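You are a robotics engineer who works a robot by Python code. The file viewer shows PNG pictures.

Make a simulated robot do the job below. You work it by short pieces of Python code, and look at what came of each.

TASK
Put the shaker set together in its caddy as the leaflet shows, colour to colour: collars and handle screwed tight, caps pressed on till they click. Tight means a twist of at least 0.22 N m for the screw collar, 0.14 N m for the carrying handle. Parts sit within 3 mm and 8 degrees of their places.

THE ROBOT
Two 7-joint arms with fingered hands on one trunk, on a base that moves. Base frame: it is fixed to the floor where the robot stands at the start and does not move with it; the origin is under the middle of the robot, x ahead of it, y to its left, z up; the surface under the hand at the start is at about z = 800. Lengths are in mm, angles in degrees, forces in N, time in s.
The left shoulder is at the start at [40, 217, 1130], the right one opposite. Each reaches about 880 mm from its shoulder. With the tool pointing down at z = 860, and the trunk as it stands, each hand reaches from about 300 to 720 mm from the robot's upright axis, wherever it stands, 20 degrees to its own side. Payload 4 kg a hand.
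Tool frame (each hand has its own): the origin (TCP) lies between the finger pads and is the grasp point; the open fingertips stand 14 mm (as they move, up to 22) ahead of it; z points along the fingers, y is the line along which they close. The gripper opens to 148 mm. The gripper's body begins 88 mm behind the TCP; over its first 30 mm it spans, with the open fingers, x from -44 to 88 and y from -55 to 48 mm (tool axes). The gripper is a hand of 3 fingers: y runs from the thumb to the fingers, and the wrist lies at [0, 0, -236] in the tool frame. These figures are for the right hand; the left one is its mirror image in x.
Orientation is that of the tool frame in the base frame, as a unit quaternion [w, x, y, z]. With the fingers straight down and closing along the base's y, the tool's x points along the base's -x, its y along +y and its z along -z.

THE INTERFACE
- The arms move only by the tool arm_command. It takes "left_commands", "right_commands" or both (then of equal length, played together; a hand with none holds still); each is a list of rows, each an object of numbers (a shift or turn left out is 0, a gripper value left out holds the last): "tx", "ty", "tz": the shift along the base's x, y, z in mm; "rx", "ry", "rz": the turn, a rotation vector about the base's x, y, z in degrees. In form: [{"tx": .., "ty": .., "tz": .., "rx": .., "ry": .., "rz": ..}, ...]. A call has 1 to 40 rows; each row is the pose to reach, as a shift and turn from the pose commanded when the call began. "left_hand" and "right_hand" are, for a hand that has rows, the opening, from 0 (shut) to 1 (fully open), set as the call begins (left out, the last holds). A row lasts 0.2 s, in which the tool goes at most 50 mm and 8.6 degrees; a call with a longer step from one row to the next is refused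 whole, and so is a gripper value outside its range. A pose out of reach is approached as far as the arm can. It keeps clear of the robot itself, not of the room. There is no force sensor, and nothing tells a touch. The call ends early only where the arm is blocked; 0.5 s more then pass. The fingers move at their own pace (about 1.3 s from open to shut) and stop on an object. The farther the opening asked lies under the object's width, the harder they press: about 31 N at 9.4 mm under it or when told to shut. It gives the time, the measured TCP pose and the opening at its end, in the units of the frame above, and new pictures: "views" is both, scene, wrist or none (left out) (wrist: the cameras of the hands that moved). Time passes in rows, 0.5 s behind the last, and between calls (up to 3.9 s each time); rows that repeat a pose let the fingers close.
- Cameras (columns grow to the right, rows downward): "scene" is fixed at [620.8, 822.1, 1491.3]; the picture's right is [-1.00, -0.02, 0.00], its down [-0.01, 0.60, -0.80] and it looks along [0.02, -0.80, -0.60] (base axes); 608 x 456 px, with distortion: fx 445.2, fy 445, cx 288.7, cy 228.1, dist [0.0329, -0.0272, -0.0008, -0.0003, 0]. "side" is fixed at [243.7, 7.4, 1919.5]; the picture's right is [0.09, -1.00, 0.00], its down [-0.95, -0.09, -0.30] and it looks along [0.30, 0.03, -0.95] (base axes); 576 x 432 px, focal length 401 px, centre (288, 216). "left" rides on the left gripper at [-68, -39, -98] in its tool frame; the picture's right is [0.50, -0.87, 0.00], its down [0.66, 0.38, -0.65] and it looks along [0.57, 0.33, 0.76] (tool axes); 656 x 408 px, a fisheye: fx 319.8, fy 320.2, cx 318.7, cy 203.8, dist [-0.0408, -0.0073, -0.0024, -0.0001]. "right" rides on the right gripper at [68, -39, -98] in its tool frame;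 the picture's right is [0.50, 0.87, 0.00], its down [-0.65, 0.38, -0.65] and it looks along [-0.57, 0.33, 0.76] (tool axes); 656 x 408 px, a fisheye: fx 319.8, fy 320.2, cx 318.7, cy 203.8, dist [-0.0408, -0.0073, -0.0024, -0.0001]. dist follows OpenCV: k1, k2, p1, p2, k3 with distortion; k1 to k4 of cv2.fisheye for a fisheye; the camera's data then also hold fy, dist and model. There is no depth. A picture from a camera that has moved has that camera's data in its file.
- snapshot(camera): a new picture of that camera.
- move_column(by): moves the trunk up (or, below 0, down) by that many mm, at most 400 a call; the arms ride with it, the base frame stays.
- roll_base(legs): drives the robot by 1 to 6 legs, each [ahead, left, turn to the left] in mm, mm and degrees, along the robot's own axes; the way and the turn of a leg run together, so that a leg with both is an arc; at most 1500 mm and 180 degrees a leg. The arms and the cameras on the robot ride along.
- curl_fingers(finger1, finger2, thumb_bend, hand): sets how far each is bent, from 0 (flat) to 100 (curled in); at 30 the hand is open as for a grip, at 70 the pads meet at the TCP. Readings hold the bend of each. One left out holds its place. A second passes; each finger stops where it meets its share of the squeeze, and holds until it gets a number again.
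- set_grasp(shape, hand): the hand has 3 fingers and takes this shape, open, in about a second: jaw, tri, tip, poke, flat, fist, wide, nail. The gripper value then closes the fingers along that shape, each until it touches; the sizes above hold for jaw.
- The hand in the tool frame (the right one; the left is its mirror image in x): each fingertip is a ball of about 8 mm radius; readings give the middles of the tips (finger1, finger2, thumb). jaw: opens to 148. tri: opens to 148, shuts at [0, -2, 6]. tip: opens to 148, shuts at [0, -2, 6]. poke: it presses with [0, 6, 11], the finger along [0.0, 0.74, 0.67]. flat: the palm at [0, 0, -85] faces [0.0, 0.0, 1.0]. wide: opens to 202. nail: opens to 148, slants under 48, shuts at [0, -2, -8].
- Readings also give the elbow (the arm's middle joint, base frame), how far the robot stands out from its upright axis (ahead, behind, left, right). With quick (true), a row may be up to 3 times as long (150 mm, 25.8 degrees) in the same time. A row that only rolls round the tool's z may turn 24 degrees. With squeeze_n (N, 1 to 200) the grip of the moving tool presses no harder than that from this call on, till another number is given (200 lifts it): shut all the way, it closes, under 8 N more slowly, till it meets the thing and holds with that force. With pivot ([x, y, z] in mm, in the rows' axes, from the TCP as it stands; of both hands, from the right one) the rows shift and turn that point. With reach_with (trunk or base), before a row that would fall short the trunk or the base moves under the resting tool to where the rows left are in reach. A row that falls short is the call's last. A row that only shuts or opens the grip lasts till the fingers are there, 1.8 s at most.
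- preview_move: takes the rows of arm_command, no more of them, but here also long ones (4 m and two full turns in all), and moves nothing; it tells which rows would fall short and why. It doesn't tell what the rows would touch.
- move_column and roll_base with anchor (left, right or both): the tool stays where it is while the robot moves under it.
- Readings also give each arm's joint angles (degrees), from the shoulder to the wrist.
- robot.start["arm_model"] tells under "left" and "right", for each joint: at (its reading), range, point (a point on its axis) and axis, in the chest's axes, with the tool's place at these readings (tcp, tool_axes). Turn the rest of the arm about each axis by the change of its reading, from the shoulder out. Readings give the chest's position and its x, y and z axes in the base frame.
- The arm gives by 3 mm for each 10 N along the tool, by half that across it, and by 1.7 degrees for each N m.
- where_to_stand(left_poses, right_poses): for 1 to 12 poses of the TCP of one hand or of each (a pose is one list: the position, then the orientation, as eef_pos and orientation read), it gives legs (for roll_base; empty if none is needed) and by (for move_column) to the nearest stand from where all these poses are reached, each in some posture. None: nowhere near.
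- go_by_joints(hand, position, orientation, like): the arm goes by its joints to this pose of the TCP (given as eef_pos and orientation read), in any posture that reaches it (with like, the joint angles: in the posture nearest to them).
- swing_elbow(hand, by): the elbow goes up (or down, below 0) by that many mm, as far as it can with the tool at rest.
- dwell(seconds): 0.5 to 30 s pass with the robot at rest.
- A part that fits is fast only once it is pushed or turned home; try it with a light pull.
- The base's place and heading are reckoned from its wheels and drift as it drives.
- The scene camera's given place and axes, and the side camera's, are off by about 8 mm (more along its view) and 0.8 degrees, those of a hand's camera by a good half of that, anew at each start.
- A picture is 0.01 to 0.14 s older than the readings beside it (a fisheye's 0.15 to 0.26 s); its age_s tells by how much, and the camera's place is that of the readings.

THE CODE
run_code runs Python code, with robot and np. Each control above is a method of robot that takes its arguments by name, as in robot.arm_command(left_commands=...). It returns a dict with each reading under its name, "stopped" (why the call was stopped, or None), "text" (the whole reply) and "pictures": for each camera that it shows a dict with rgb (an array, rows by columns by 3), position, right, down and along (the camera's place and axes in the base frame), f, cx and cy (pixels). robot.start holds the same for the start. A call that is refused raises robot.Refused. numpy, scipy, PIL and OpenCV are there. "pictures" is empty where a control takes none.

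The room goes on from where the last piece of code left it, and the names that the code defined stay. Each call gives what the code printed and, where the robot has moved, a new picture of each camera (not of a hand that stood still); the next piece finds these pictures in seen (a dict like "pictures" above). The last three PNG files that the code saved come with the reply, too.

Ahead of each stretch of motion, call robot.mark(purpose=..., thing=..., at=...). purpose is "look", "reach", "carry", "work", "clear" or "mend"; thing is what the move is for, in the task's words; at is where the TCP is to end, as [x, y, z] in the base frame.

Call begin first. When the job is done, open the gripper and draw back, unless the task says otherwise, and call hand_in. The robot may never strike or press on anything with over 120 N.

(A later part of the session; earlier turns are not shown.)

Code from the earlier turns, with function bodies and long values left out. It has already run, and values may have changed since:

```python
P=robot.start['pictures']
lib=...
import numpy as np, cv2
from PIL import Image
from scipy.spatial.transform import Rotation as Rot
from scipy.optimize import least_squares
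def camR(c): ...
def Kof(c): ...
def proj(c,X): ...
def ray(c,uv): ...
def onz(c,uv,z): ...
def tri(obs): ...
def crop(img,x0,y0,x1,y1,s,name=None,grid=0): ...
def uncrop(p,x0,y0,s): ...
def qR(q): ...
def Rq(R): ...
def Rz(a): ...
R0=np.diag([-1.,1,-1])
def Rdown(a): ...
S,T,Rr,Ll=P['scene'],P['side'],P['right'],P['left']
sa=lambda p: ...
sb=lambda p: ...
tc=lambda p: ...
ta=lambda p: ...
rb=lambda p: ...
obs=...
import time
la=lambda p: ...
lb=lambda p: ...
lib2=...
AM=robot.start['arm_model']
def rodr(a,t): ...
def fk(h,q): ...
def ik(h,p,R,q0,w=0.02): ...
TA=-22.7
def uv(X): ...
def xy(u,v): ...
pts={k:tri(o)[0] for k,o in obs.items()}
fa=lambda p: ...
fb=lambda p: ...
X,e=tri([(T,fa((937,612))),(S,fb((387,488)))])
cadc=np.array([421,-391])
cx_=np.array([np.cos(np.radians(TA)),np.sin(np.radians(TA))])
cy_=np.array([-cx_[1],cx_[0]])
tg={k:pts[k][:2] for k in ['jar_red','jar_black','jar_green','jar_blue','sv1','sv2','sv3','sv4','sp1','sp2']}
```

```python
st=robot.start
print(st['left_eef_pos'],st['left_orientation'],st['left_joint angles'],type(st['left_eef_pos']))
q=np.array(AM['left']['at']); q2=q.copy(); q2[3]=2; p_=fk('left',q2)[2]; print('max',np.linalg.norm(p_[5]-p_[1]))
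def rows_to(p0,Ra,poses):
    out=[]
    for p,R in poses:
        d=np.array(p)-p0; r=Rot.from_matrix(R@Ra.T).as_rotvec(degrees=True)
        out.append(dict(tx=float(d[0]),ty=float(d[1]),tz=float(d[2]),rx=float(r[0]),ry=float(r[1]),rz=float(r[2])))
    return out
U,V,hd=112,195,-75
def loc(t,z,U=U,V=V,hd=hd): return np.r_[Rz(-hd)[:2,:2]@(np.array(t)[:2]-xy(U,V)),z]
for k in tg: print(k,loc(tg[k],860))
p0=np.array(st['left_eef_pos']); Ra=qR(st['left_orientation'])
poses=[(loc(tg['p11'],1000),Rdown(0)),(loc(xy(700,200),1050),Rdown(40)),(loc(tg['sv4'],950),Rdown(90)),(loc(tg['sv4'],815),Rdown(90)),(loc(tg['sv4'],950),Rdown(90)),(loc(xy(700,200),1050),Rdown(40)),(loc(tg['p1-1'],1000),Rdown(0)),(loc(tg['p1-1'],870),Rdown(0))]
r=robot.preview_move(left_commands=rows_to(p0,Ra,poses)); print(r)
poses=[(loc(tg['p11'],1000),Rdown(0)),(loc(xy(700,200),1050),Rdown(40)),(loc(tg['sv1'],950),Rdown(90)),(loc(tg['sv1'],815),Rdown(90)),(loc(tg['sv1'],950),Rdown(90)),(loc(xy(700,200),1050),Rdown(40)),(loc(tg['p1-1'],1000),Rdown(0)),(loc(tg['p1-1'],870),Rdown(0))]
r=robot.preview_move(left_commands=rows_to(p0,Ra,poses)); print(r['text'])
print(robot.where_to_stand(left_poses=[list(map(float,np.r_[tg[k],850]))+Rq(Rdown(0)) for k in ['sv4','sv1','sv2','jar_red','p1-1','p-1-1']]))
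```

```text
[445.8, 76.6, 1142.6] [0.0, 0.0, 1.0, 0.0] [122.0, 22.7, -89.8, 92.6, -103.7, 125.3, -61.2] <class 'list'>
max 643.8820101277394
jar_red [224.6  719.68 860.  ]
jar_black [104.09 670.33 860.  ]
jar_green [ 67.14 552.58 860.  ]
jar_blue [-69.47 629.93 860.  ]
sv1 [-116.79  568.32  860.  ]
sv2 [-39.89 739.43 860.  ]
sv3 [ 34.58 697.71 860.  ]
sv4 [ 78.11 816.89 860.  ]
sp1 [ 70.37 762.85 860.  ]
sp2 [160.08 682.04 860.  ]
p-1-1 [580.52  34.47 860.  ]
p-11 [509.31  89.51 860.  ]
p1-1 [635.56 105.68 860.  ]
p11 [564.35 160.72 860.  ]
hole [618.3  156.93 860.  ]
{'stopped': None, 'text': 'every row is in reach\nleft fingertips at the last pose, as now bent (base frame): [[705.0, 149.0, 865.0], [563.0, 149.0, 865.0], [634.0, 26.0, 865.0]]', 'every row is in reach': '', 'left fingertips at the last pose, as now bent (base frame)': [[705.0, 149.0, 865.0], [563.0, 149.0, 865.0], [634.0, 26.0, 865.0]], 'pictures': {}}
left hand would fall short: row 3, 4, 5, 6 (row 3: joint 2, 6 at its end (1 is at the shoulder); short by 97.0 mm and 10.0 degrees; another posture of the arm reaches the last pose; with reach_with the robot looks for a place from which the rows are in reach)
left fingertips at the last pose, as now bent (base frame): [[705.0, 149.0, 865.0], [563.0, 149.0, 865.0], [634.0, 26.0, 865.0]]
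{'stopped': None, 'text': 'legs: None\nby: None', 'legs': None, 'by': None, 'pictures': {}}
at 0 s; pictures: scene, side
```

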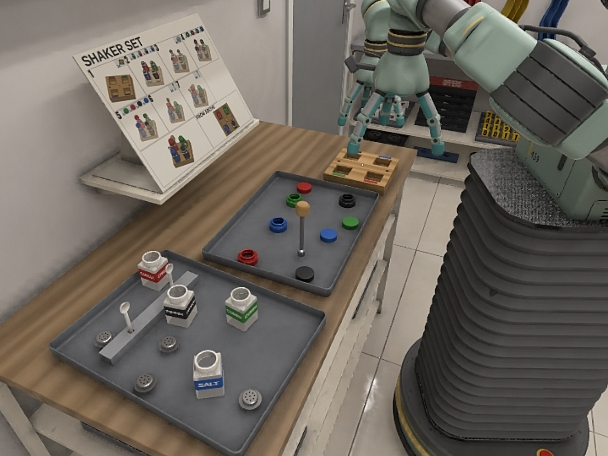

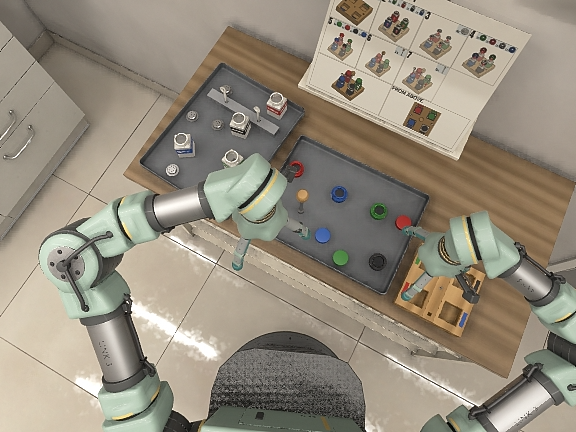

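```python
def test(U,V,hd,keys,dz=0,verbose=False):
    out={}
    L=lambda t,z:loc(t,z+dz,U,V,hd)
    for k in keys:
        zz=870 if 'jar' in k or k[:2]=='sp' else 812
        poses=[(L(tg['p11'],1000),Rdown(0)),(L(xy(700,200),1040),Rdown(40)),(L(tg[k],950),Rdown(90)),(L(tg[k],zz),Rdown(90)),(L(tg[k],950),Rdown(90)),(L(xy(700,200),1040),Rdown(40)),(L(tg['p1-1'],1000),Rdown(0)),(L(tg['p1-1'],870),Rdown(0))]
        t=robot.preview_move(left_commands=rows_to(p0,Ra,poses))['text'].split('\n')[0]
        out[k]='ok' if 'every' in t else t[28:140]
    return out
t0=time.time()
for U,V,hd in [(115,170,-60),(115,190,-65),(115,220,-70),(115,160,-65)]:
    print(U,V,hd,test(U,V,hd,['sv1','jar_blue','sv4']),time.time()-t0)
```

```text
115 170 -60 {'sv1': 'ok', 'jar_blue': 'ok', 'sv4': 'ok'} 0.7314267158508301
115 190 -65 {'sv1': 'row 4, 5 (row 4: joint 2, 5 at its end (1 is at the shoulder); short by 100.0 mm and 0.0 degrees; another postur', 'jar_blue': 'ok', 'sv4': 'ok'} 1.6809704303741455
115 220 -70 {'sv1': 'row 3, 4, 5, 7 (row 3: joint 2, 6 at its end (1 is at the shoulder); short by 32.0 mm and 3.0 degrees; another p', 'jar_blue': 'row 7 (row 7: the arm is stretched; short by 7.0 mm and 1.0 degrees; another posture of the arm reaches the last', 'sv4': 'row 7 (row 7: the arm is stretched; short by 8.0 mm and 1.0 degrees; another posture of the arm reaches the last'} 3.8543052673339844
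115 160 -65 {'sv1': 'row 4, 5 (row 4: joint 2, 5 at its end (1 is at the shoulder); short by 104.0 mm and 0.0 degrees; another postur', 'jar_blue': 'ok', 'sv4': 'ok'} 4.812672138214111
at 0 s; pictures: scene, side
```

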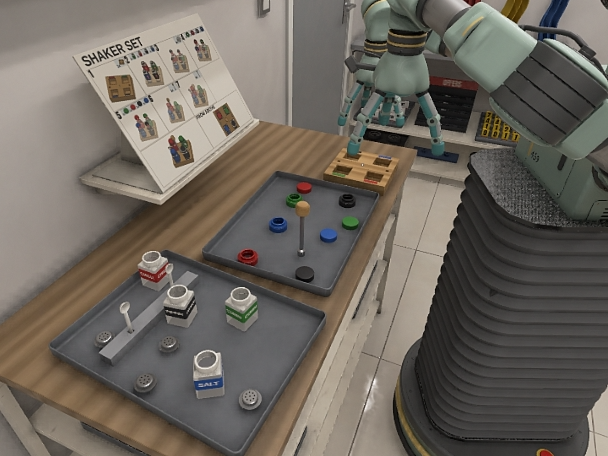

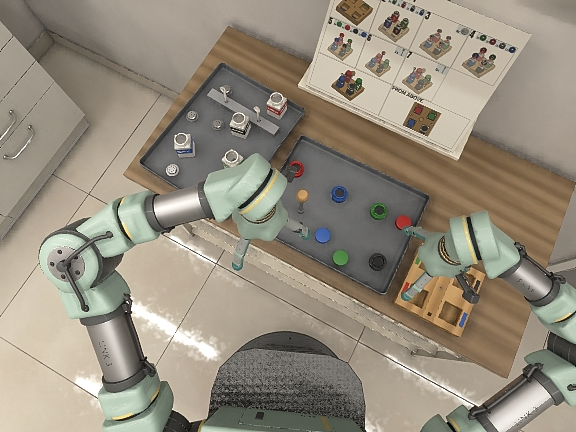

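```python
def ball_outline(c,X,r,n=60):
    d=np.array(X)-c['position']; L=np.linalg.norm(d); d/=L
    a=np.cross(d,[0.1,0.2,1]); a/=np.linalg.norm(a); b=np.cross(d,a); s=r/L
    t=np.linspace(0,2*np.pi,n)
    return proj(c,c['position']+100*(d*np.sqrt(1-s*s)+s*(np.outer(np.cos(t),a)+np.outer(np.sin(t),b))))
def over(img,box,s,curves,name=None,col=(255,0,255),pts=()):
    c=crop(img,*box,s).copy()
    for cv_ in curves:
        q=(np.array(cv_)-[box[0],box[1]]+.5)*s-.5
        cv2.polylines(c,[np.round(q*16).astype(np.int32)],False,col,1,cv2.LINE_AA,4)
    for p in pts:
        q=(np.array(p)-[box[0],box[1]]+.5)*s-.5
        cv2.drawMarker(c,(int(round(q[0])),int(round(q[1]))),col,cv2.MARKER_CROSS,8,1)
    if name: Image.fromarray(c).save(name)
    return c
ims=[]
for h in('left','right'):
    c=P[h]; R=qR(st[h+'_orientation']); p=np.array(st[h+'_eef_pos'])
    print(h,'cam in tool',R.T@(c['position']-p),camR(c)@R)
    row=[]
    for t in st[h+'_fingertips']:
        X=p+R@np.array(t); o=ball_outline(c,X,8); m=proj(c,X)[0].astype(int)
        row.append(over(c['rgb'],(m[0]-40,m[1]-40,m[0]+40,m[1]+40),5,[o]))
    ims.append(np.hstack(row))
Image.fromarray(np.vstack(ims)).save('a.png')
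def onu(c,p,u):
    d=ray(c,p)[0]; n=np.r_[cx_,0]; t=(u-c['position']@n)/(d@n); X=c['position']+t*d; return np.r_[uv(X),X[2]]
for p in [(425,197),(400,335),(385,450),(387,488),(335,600),(250,830)]: print(p,onu(S,fb(p),425),onu(S,fb(p),440))
crop(S['rgb'],270,180,460,456,4,'b.png');
crop(T['rgb'],150,200,500,380,4,'c.png');
```

```text
left cam in tool [-67.9 -36.8 -96.3] [[ 0.5  -0.87 -0.  ]
 [ 0.65  0.38 -0.65]
 [ 0.57  0.33  0.76]]
right cam in tool [ 67.59 -41.41 -96.45] [[ 0.5   0.87  0.  ]
 [-0.65  0.38 -0.65]
 [-0.57  0.33  0.76]]
(425, 197) [ 425.   -170.91  688.6 ] [ 440.   -274.33  617.59]
(400, 335) [ 425.   -158.94  508.05] [ 440.   -261.3   421.05]
(385, 450) [ 425.   -193.53  293.21] [ 440.   -298.95  187.21]
(387, 488) [ 425.   -270.29  148.54] [ 440.   -382.5    29.74]
(335, 600) [425.    -0.11 230.97] [440.   -88.41 119.46]
(250, 830) [425.   290.33 212.32] [440.   227.72  99.16]
at 0 s; pictures: a.png, b.png, c.png
```

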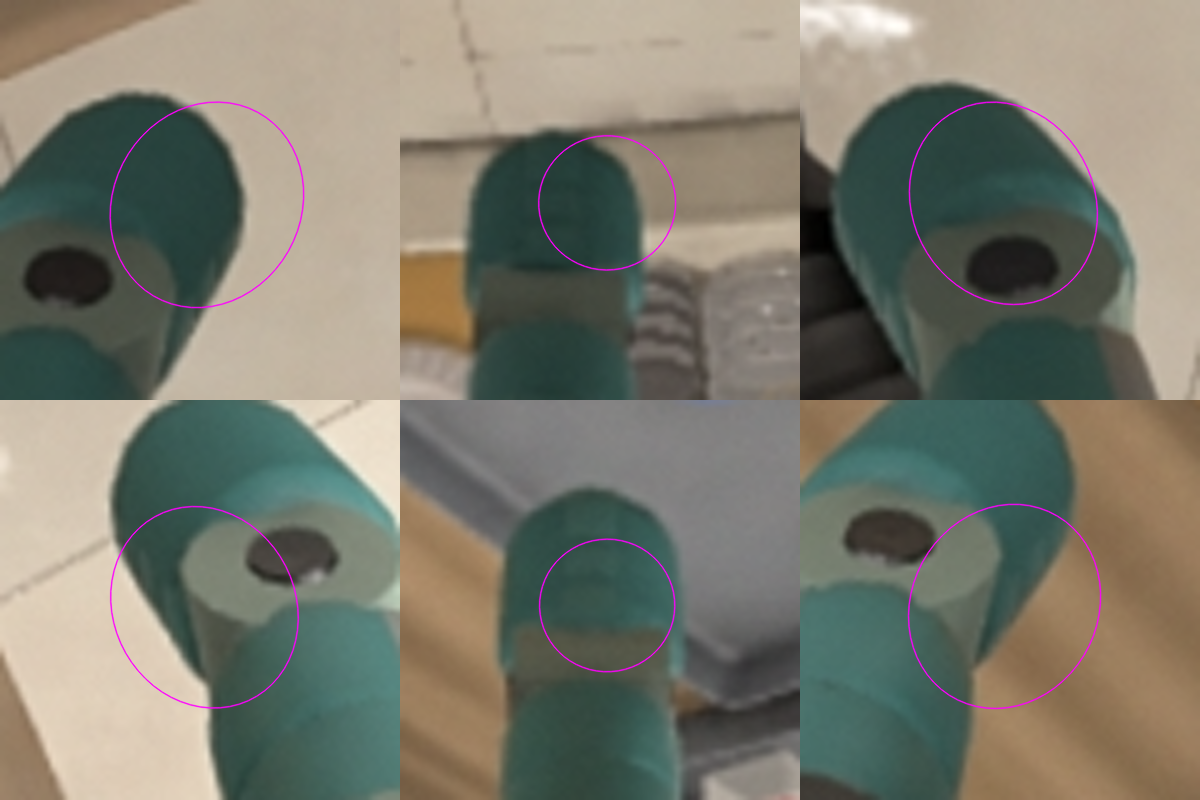

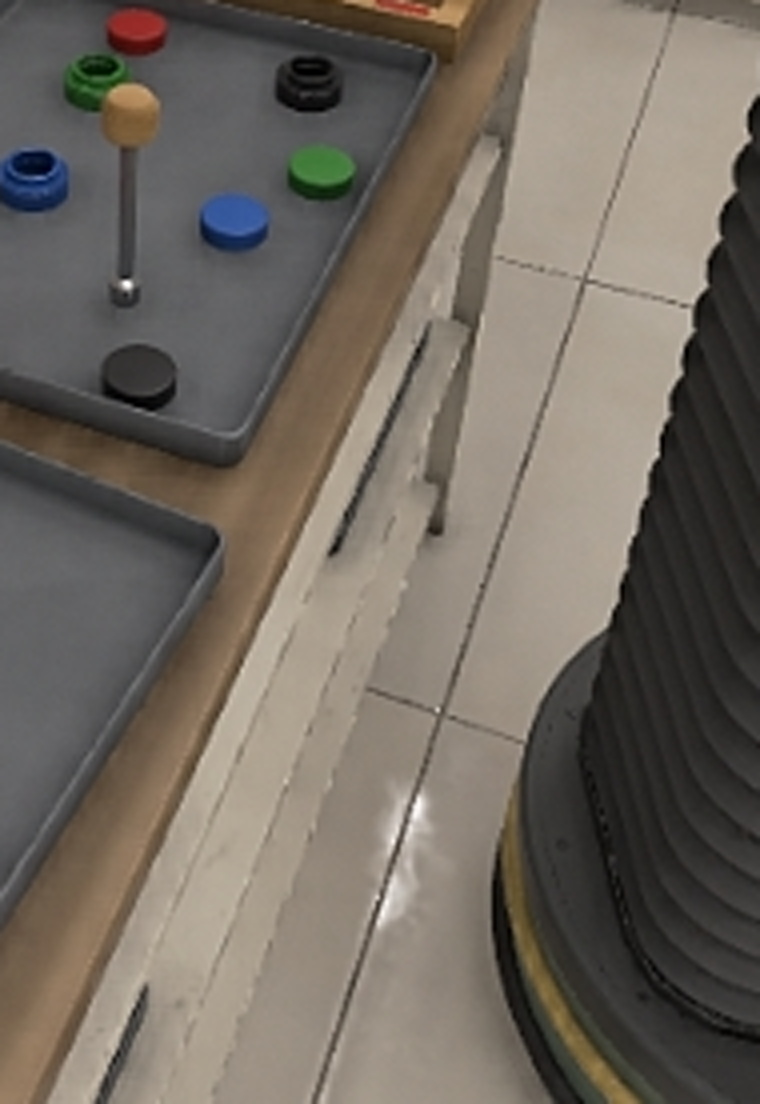

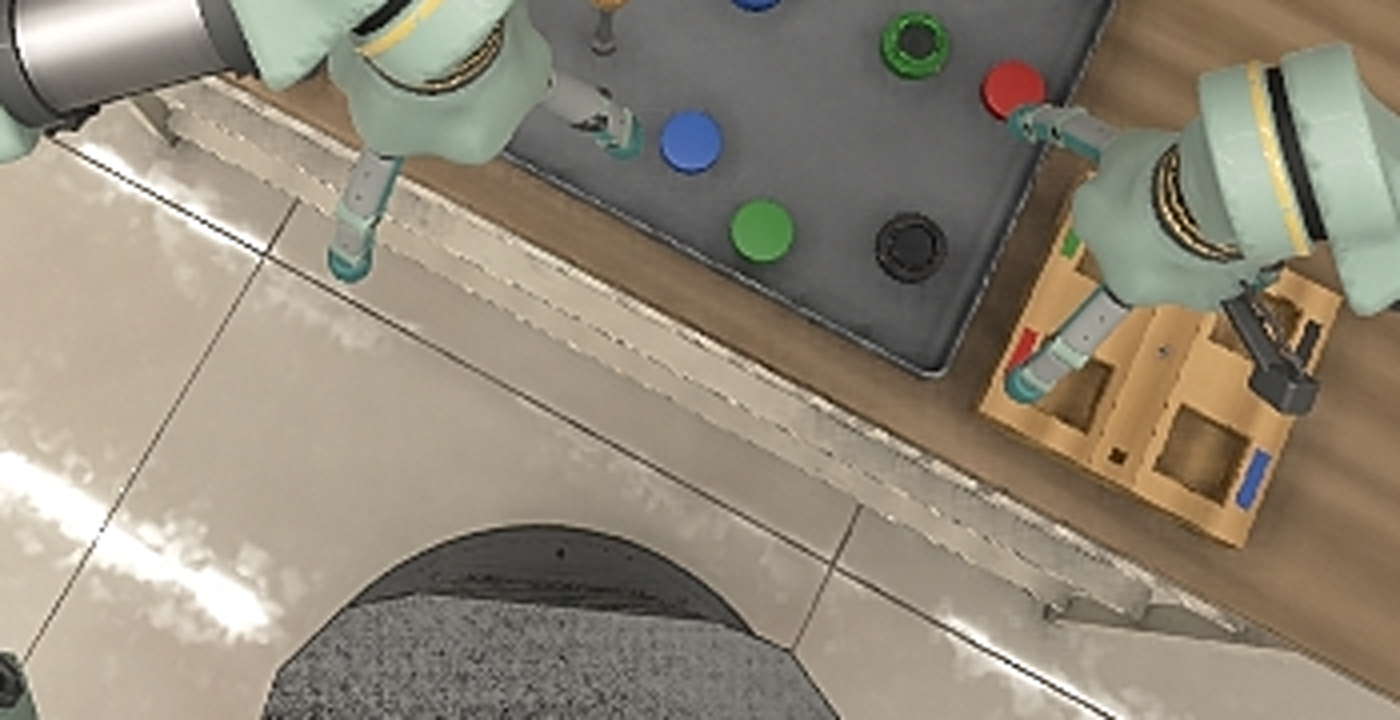

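```python
def tips(rd,h):
    R=qR(rd[h+'_orientation']); p=np.array(rd[h+'_eef_pos'])
    return [p+R@np.array(t) for t in rd[h+'_fingertips']]
TP=tips(st,'left')+tips(st,'right')
ims=[];boxes={}
for n,c in(('S',S),('T',T)):
    row=[]
    for i,X in enumerate(TP):
        o=ball_outline(c,X,8); m=proj(c,X)[0].astype(int); boxes[n,i]=(m[0]-15,m[1]-15); print(n,i,proj(c,X)[0],boxes[n,i])
        row.append(over(c['rgb'],(m[0]-15,m[1]-15,m[0]+15,m[1]+15),8,[o]))
    ims.append(np.hstack(row))
Image.fromarray(np.vstack(ims)).save('a.png')
```

```text
S 0 [357.87 148.83] (np.int64(342), np.int64(133))
S 1 [440.11 149.47] (np.int64(425), np.int64(134))
S 2 [387.7  120.06] (np.int64(372), np.int64(105))
S 3 [403.43 121.83] (np.int64(388), np.int64(106))
S 4 [346.11 121.66] (np.int64(331), np.int64(106))
S 5 [368.94 103.33] (np.int64(353), np.int64(88))
T 0 [247.15 198.59] (np.int64(232), np.int64(183))
T 1 [238.26 265.91] (np.int64(223), np.int64(250))
T 2 [303.88 236.59] (np.int64(288), np.int64(221))
T 3 [403.06 296.13] (np.int64(388), np.int64(281))
T 4 [403.19 233.08] (np.int64(388), np.int64(218))
T 5 [458.41 268.93] (np.int64(443), np.int64(253))
at 0 s; pictures: a.png
```

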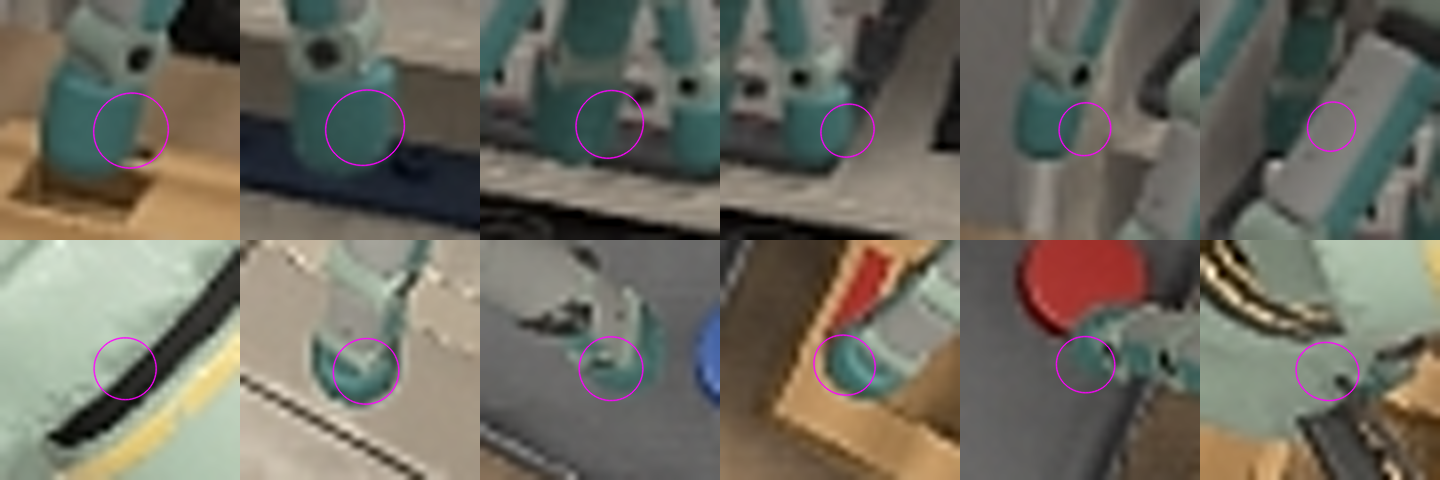

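```python
def adj(c,d):
    c2=dict(c); M=Rot.from_rotvec(np.radians(d[3:6])).as_matrix()@camR(c)
    c2['position']=np.array(c['position'])+camR(c).T@d[:3]; c2['right'],c2['down'],c2['along']=M
    return c2
names={id(S):'S',id(T):'T',id(Rr):'R'}
O=[(names[id(c)],k,np.array(p)) for k,o in obs.items() for c,p in o]
tipo=[('S',0,(88,133)),('S',1,(100,130)),('S',2,(98,125)),('S',3,(98,133)),('S',4,(86,126)),('T',1,(114,127)),('T',2,(140,117)),('T',3,(142,124)),('T',4,(146,105))]
tipo=[(n,TP[i],np.array(uncrop(p,*boxes[n,i],8))) for n,i,p in tipo]
tipo+=[('R',TP[3],np.array([515,86.])),('R',TP[4],np.array([131,81.])),('R',TP[5],np.array([318.5,290.]))]
keys=list(obs); C0={'S':S,'T':T,'R':Rr}
def f(x):
    C={n:adj(C0[n],x[6*i:6*i+6]) for i,n in enumerate('STR')}; X=dict(zip(keys,x[18:].reshape(-1,3)))
    r=[(proj(C[n],X[k])[0]-p)/0.5 for n,k,p in O]+[(proj(C[n],Y)[0]-p)/(3 if n=='R' else 1) for n,Y,p in tipo]
    r+=[x[:12]/np.tile([5,5,8,.5,.5,.5],2),x[12:18]/np.array([3,3,4,.3,.3,.3])]
    for g in (['jar_red','jar_black','jar_green','jar_blue'],['sv1','sv2','sv3','sv4'],['cap_red','cap_green','cap_blue','cap_black'],['col_red','col_green','col_blue','col_black'],['hole_near','hole_far','cad_rc','cad_gc','cad_bc']):
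        z=np.array([X[k][2] for k in g]); r.append((z-z.mean())/0.5)
    return np.concatenate(r)
s=least_squares(f,np.r_[np.zeros(18),np.concatenate([pts[k] for k in keys])],loss='soft_l1')
print(s.x[:18].reshape(3,6),s.cost)
pts=dict(zip(keys,s.x[18:].reshape(-1,3)))
Sc,Tc,Rc=[adj(C0[n],s.x[6*i:6*i+6]) for i,n in enumerate('STR')]
dS,dT,dR=s.x[:18].reshape(3,6)
for k in pts: print(k,pts[k],uv(pts[k]))
print('edge',uv(onz(Tc,[fa((72,73)),fa((1223,686))],797)))
for k,o in {'shelfL':[(Sc,la((510,1000))),(Tc,lb((42,425)))],'shelfR':[(Sc,la((995,597))),(Tc,lb((842,790)))],'topR':[(Sc,la((690,66))),(Tc,lb((1210,173)))]}.items():
    X,e=tri(o);print(k,X,uv(X),e)
```

```text
[[-1.59  0.73  1.32 -0.12 -0.55 -0.13]
 [-1.71 -1.07 16.24  0.41 -0.09  0.08]
 [-0.9   6.88  3.62 -0.04  0.16  0.41]] 274.85967782519873
jar_red [921.03 104.11 874.97] [809.51 451.47]
jar_black [844.17 206.19 874.96] [699.21 515.99]
jar_green [722.08 210.93 875.04] [584.74 473.24]
jar_blue [762.76 361.89 874.9 ] [564.02 628.21]
sv1 [690.9  390.99 817.27] [486.5  627.32]
sv2 [875.25 361.43 817.18] [667.97 671.2 ]
sv3 [853.38 279.45 817.18] [679.44 587.13]
sv4 [978.02 268.87 817.11] [798.5  625.47]
sp1 [924.91 262.01 890.52] [752.16 598.64]
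sp2 [869.25 155.85 890.19] [741.77 479.23]
sp1b [928.04 260.83 823.47] [755.5  598.77]
cap_red [ 590.48 -288.67  814.74] [656.15 -38.44]
cap_green [ 474.16 -116.23  814.81] [482.28  75.75]
cap_blue [533.   -63.48 814.78] [516.21 147.12]
cap_black [593.95  79.79 814.87] [517.15 302.82]
col_black [ 471.47 -219.93  823.93] [519.82 -20.95]
col_green [ 618.37 -218.78  823.9 ] [654.9  36.8]
col_blue [ 660.15 -102.82  824.03] [648.69 159.9 ]
col_red [726.37  28.37 824.3 ] [659.15 306.49]
knob [601.31   3.59 935.68] [553.35 235.36]
foot [601.37   4.02 808.28] [553.23 235.78]
stud [ 413.34 -381.45  836.12] [ 528.53 -192.39]
hole_near [ 342.92 -352.84  831.55] [ 452.52 -193.18]
hole_far [ 482.44 -413.5   831.49] [ 604.64 -195.3 ]
cad_rc [ 364.12 -262.51  831.43] [ 437.22 -101.66]
cad_gc [ 533.93 -335.19  831.59] [ 621.92 -103.18]
cad_bc [ 292.62 -431.39  831.41] [ 436.43 -285.05]
edge [[ 410.56  753.84]
 [ 403.06 -442.15]]
shelfL [897.63  40.06 977.75] [812.64 383.35] [0.7887780197743592, 0.7876329242066697]
shelfR [ 722.   -380.33  978.73] [812.85 -72.24] [0.0716681875339236, 0.07406817986700324]
topR [ 871.02 -423.54 1244.05] [966.99 -54.6 ] [0.2649272970208255, 0.26569646174881256]
at 0 s; pictures: none, as the robot has not moved
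```

```python
C={'S':Sc,'T':Tc,'R':Rc}
for n,k,p in O: 
    e=proj(C[n],pts[k])[0]-p
    if np.abs(e).max()>0.6: print(n,k,e)
for n,Y,p in tipo: print(n,proj(C[n],Y)[0]-p)
```

```text
T sv1 [0.1  0.77]
S cad_bc [-0.07 -0.68]
S [ 1.76 -0.02]
S [-0.78 -0.05]
S [0.07 0.3 ]
S [-0.46  0.19]
S [0.89 0.89]
T [ 0.6  -0.88]
T [-0.68 -0.48]
T [-0.26 -0.76]
T [-0.54  0.46]
R [-3.08  1.77]
R [192.84 206.4 ]
R [-176.68 -206.98]
at 0 s; pictures: none, as the robot has not moved
```

```python
tipo[-2]=('R',TP[5],np.array([131,81.])); tipo[-1]=('R',TP[4],np.array([318.5,290.]))
s=least_squares(f,np.r_[np.zeros(18),np.concatenate([pts[k] for k in keys])],loss='soft_l1')
print(s.x[:18].reshape(3,6),s.cost)
pts=dict(zip(keys,s.x[18:].reshape(-1,3)))
Sc,Tc,Rc=[adj(C0[n],s.x[6*i:6*i+6]) for i,n in enumerate('STR')]
dS,dT,dR=s.x[:18].reshape(3,6)
for k in pts: print(k,pts[k],uv(pts[k]))
print('edge',uv(onz(Tc,[fa((72,73)),fa((1223,686))],799)))
for k,o in {'shelfL':[(Sc,la((510,1000))),(Tc,lb((42,425)))],'shelfR':[(Sc,la((995,597))),(Tc,lb((842,790)))],'topR':[(Sc,la((690,66))),(Tc,lb((1210,173)))]}.items():
    X,e=tri(o);print(k,X,uv(X),e)
cadc=pts['stud'][:2]
tg={k:pts[k][:2] for k in pts}
for a in(-1,1):
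    for b in(-1,1): tg['p%d%d'%(a,b)]=cadc+45*a*cx_+47*b*cy_
for U,V,hd in [(115,150,-58),(115,150,-60),(115,160,-62),(115,140,-55)]:
    sh=xy(U,V)+Rz(hd)[:2,:2]@np.array([40,217])
    print(U,V,hd,{k:round(np.linalg.norm(tg[k]-sh)) for k in['sv4','p1-1','cap_black','knob']},test(U,V,hd,['sv1','jar_blue','sv4','sv2']))
```

```text
[[-0.66 -0.52  3.18 -0.   -0.54 -0.02]
 [ 0.2  -0.62 20.37  0.41  0.04  0.12]
 [ 1.05  6.02  7.45  0.08  0.15  0.46]] 17.773024440446488
jar_red [919.37 105.09 874.52] [807.6  451.74]
jar_black [842.68 206.64 874.53] [697.66 515.83]
jar_green [720.87 211.09 874.63] [583.57 472.93]
jar_blue [761.34 361.67 874.49] [562.8  627.46]
sv1 [689.46 390.69 817.03] [485.28 626.49]
sv2 [873.5  361.6  816.93] [666.29 670.68]
sv3 [851.74 279.81 816.93] [677.78 586.83]
sv4 [976.05 269.55 816.85] [796.42 625.33]
sp1 [923.25 262.36 889.94] [750.48 598.32]
sp2 [867.78 156.44 889.59] [740.19 479.2 ]
sp1b [926.28 261.35 823.05] [753.67 598.56]
cap_red [ 589.89 -285.99  814.6 ] [654.56 -36.19]
cap_green [ 474.25 -115.09  814.67] [481.93  76.85]
cap_blue [532.65 -62.57 814.62] [515.54 147.83]
cap_black [593.18  79.94 814.67] [516.38 302.66]
col_black [ 471.63 -217.93  823.75] [519.2  -19.05]
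col_green [ 617.6  -216.57  823.67] [653.33  38.54]
col_blue [ 659.18 -101.35  823.78] [647.23 160.88]
col_red [725.14  29.28 824.02] [657.67 306.85]
knob [600.49   4.08 934.65] [552.4 235.5]
foot [600.68   4.76 808.01] [552.31 236.19]
stud [ 413.74 -379.1   836.01] [ 527.98 -190.07]
hole_near [ 343.55 -350.59  831.78] [ 452.23 -190.85]
hole_far [ 482.5  -409.43  831.73] [ 603.13 -191.52]
cad_rc [ 365.24 -260.29  831.68] [437.4  -99.18]
cad_gc [ 533.47 -331.98  831.81] [ 620.26 -100.39]
cad_bc [ 293.58 -428.78  831.64] [ 436.31 -282.28]
edge [[ 409.27  751.73]
 [ 403.07 -437.69]]
shelfL [896.25  40.88 976.72] [811.05 383.58] [0.6316098743572182, 0.6301915042585983]
shelfR [ 721.5  -378.11  977.47] [811.53 -70.39] [0.2375353027431066, 0.23828618765379164]
topR [ 870.45 -421.64 1241.52] [965.74 -53.06] [0.13189183786318323, 0.13341668189779868]
115 150 -58 {'sv4': 614, 'p1-1': 619, 'cap_black': 243, 'knob': 288} {'sv1': 'ok', 'jar_blue': 'ok', 'sv4': 'ok', 'sv2': 'ok'}
115 150 -60 {'sv4': 613, 'p1-1': 611, 'cap_black': 238, 'knob': 281} {'sv1': 'ok', 'jar_blue': 'ok', 'sv4': 'ok', 'sv2': 'ok'}
115 160 -62 {'sv4': 606, 'p1-1': 612, 'cap_black': 233, 'knob': 277} {'sv1': 'ok', 'jar_blue': 'ok', 'sv4': 'ok', 'sv2': 'ok'}
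115 140 -55 {'sv4': 622, 'p1-1': 621, 'cap_black': 252, 'knob': 295} {'sv1': 'ok', 'jar_blue': 'ok', 'sv4': 'ok', 'sv2': 'ok'}
at 0 s; pictures: scene, side
```

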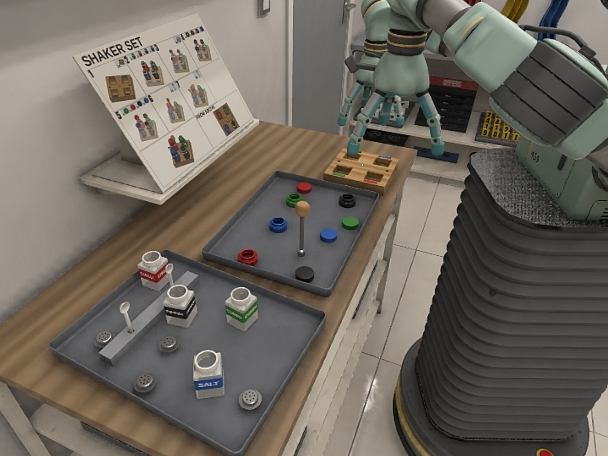

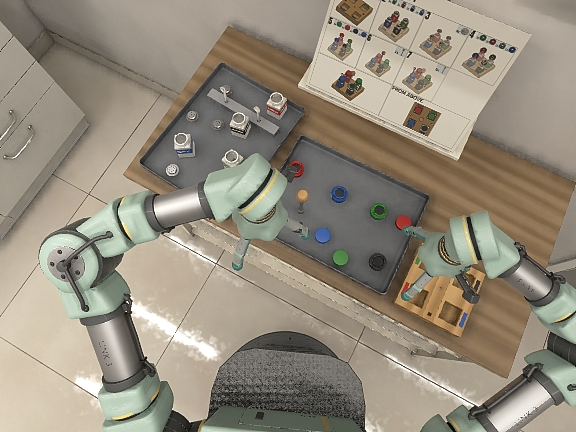

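```python
print('cart',onz(Ll,[(580,168),(597,198),(560,260)],0),'rear table',onz(Ll,[(245,287),(370,280)],750))
U,V,hd=114,152,-60
d=xy(U,V)-np.array([-3.3,2.2]); th=np.radians(hd-0.1); d=Rz(-0.1)[:2,:2]@d
Vm=np.array([[np.sin(th)/th,-(1-np.cos(th))/th],[(1-np.cos(th))/th,np.sin(th)/th]])
leg=np.linalg.solve(Vm,d); print(xy(U,V),leg)
robot.mark(purpose='reach',thing='the jars (stand from which jars and caddy are reached)',at=[454,-252,1143])
r=robot.roll_base(legs=[[float(leg[0]),float(leg[1]),float(np.degrees(th))]])
print(r['text']); rd=r
```

```text
cart [[ -979.42  -996.63     0.  ]
 [-1389.66 -1225.37     0.  ]
 [-1988.39  -886.68     0.  ]] rear table [[ -15.46  580.72  750.  ]
 [-152.65  266.75  750.  ]]
[163.83  96.23] [102.5  172.72]
t: 3.2
left_eef_pos: [452.7, -256.8, 1142.9]
left_orientation: [0.0, 0.503, 0.864, 0.002]
left_finger_gap: 147.9
left_shape: jaw
left_bend: [30.0, 30.0, 30.0]
left_fingertips: [[-70.6, 40.4, 5.9], [70.7, 40.9, 5.7], [-0.2, -83.0, 5.7]]
left_joint angles: [122.0, 22.7, -89.8, 92.6, -103.7, 125.4, -61.2]
left_elbow: [617.0, -36.1, 1313.7]
right_eef_pos: [139.6, -415.8, 1040.5]
right_orientation: [0.0, 0.504, 0.864, 0.003]
right_finger_gap: 147.6
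right_shape: jaw
right_bend: [30.0, 30.0, 30.0]
right_fingertips: [[71.1, 40.6, 6.1], [-71.2, 40.9, 6.2], [0.3, -81.5, 6.1]]
right_joint angles: [105.6, 53.6, -82.2, 111.9, -122.2, 132.8, 102.3]
right_elbow: [-130.0, -387.0, 1197.5]
trunk travel left (down, up): [-300.0, 206.0]
robot x, y, heading: [166.9, 94.1, -60.7]
stands out: [540.0, 276.0, 390.0, 564.0]
chest position: [168.1, 87.5, 1128.4]
chest axes: [[0.493, -0.87, -0.004], [0.87, 0.493, 0.0014], [0.0007, -0.0041, 1.0]]
at 3 s; pictures: scene, right, left, side
```

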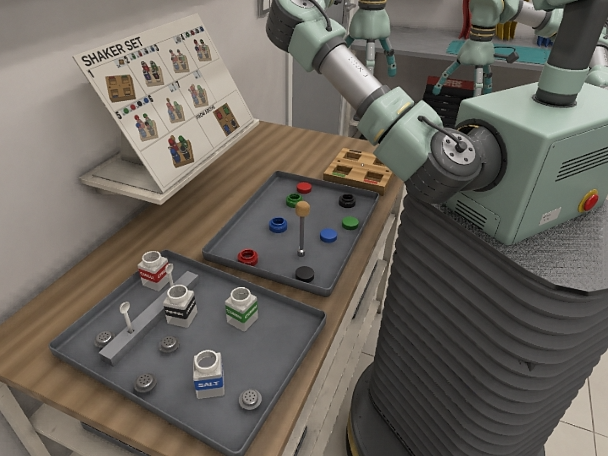

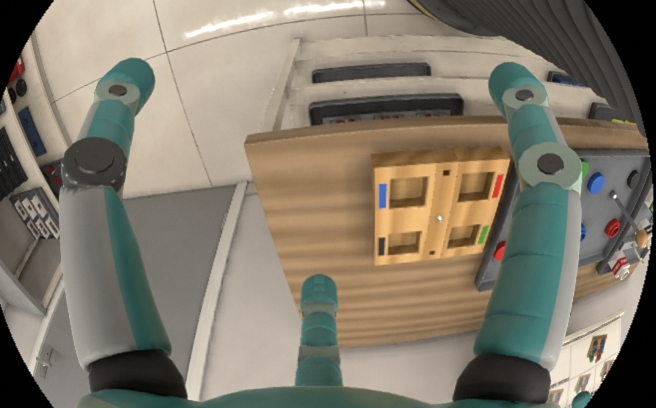

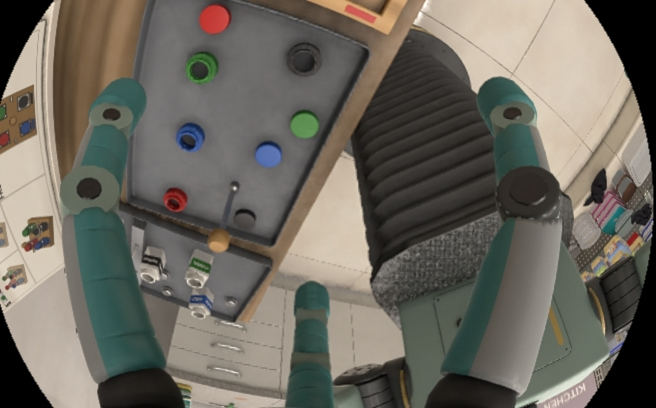

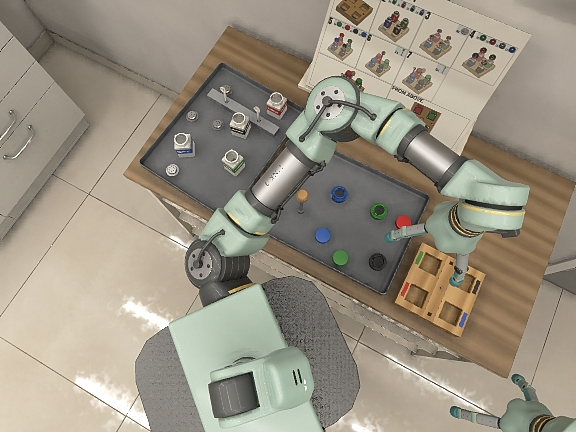

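```python
V0={'S0':S,'T0':T,'R0':Rr}
views={}
def keep(tag,rd,cams=None):
    for k,c in (cams or seen).items():
        c=dict(c); c['rd']={a:b for a,b in rd.items() if a not in('pictures','text')}; c['cam']=k; views[tag+k[0].upper() if k!='side' else tag+'T']=c
keep('1',rd); print(list(views))
crop(views['1R']['rgb'],360,135,520,275,8,'a.png')
crop(views['1L']['rgb'],110,0,410,330,4,'b.png')
crop(views['1T']['rgb'],385,235,500,345,10,'c.png');
```

```text
['1S', '1R', '1L', '1T']
at 3 s; pictures: a.png, b.png, c.png
```

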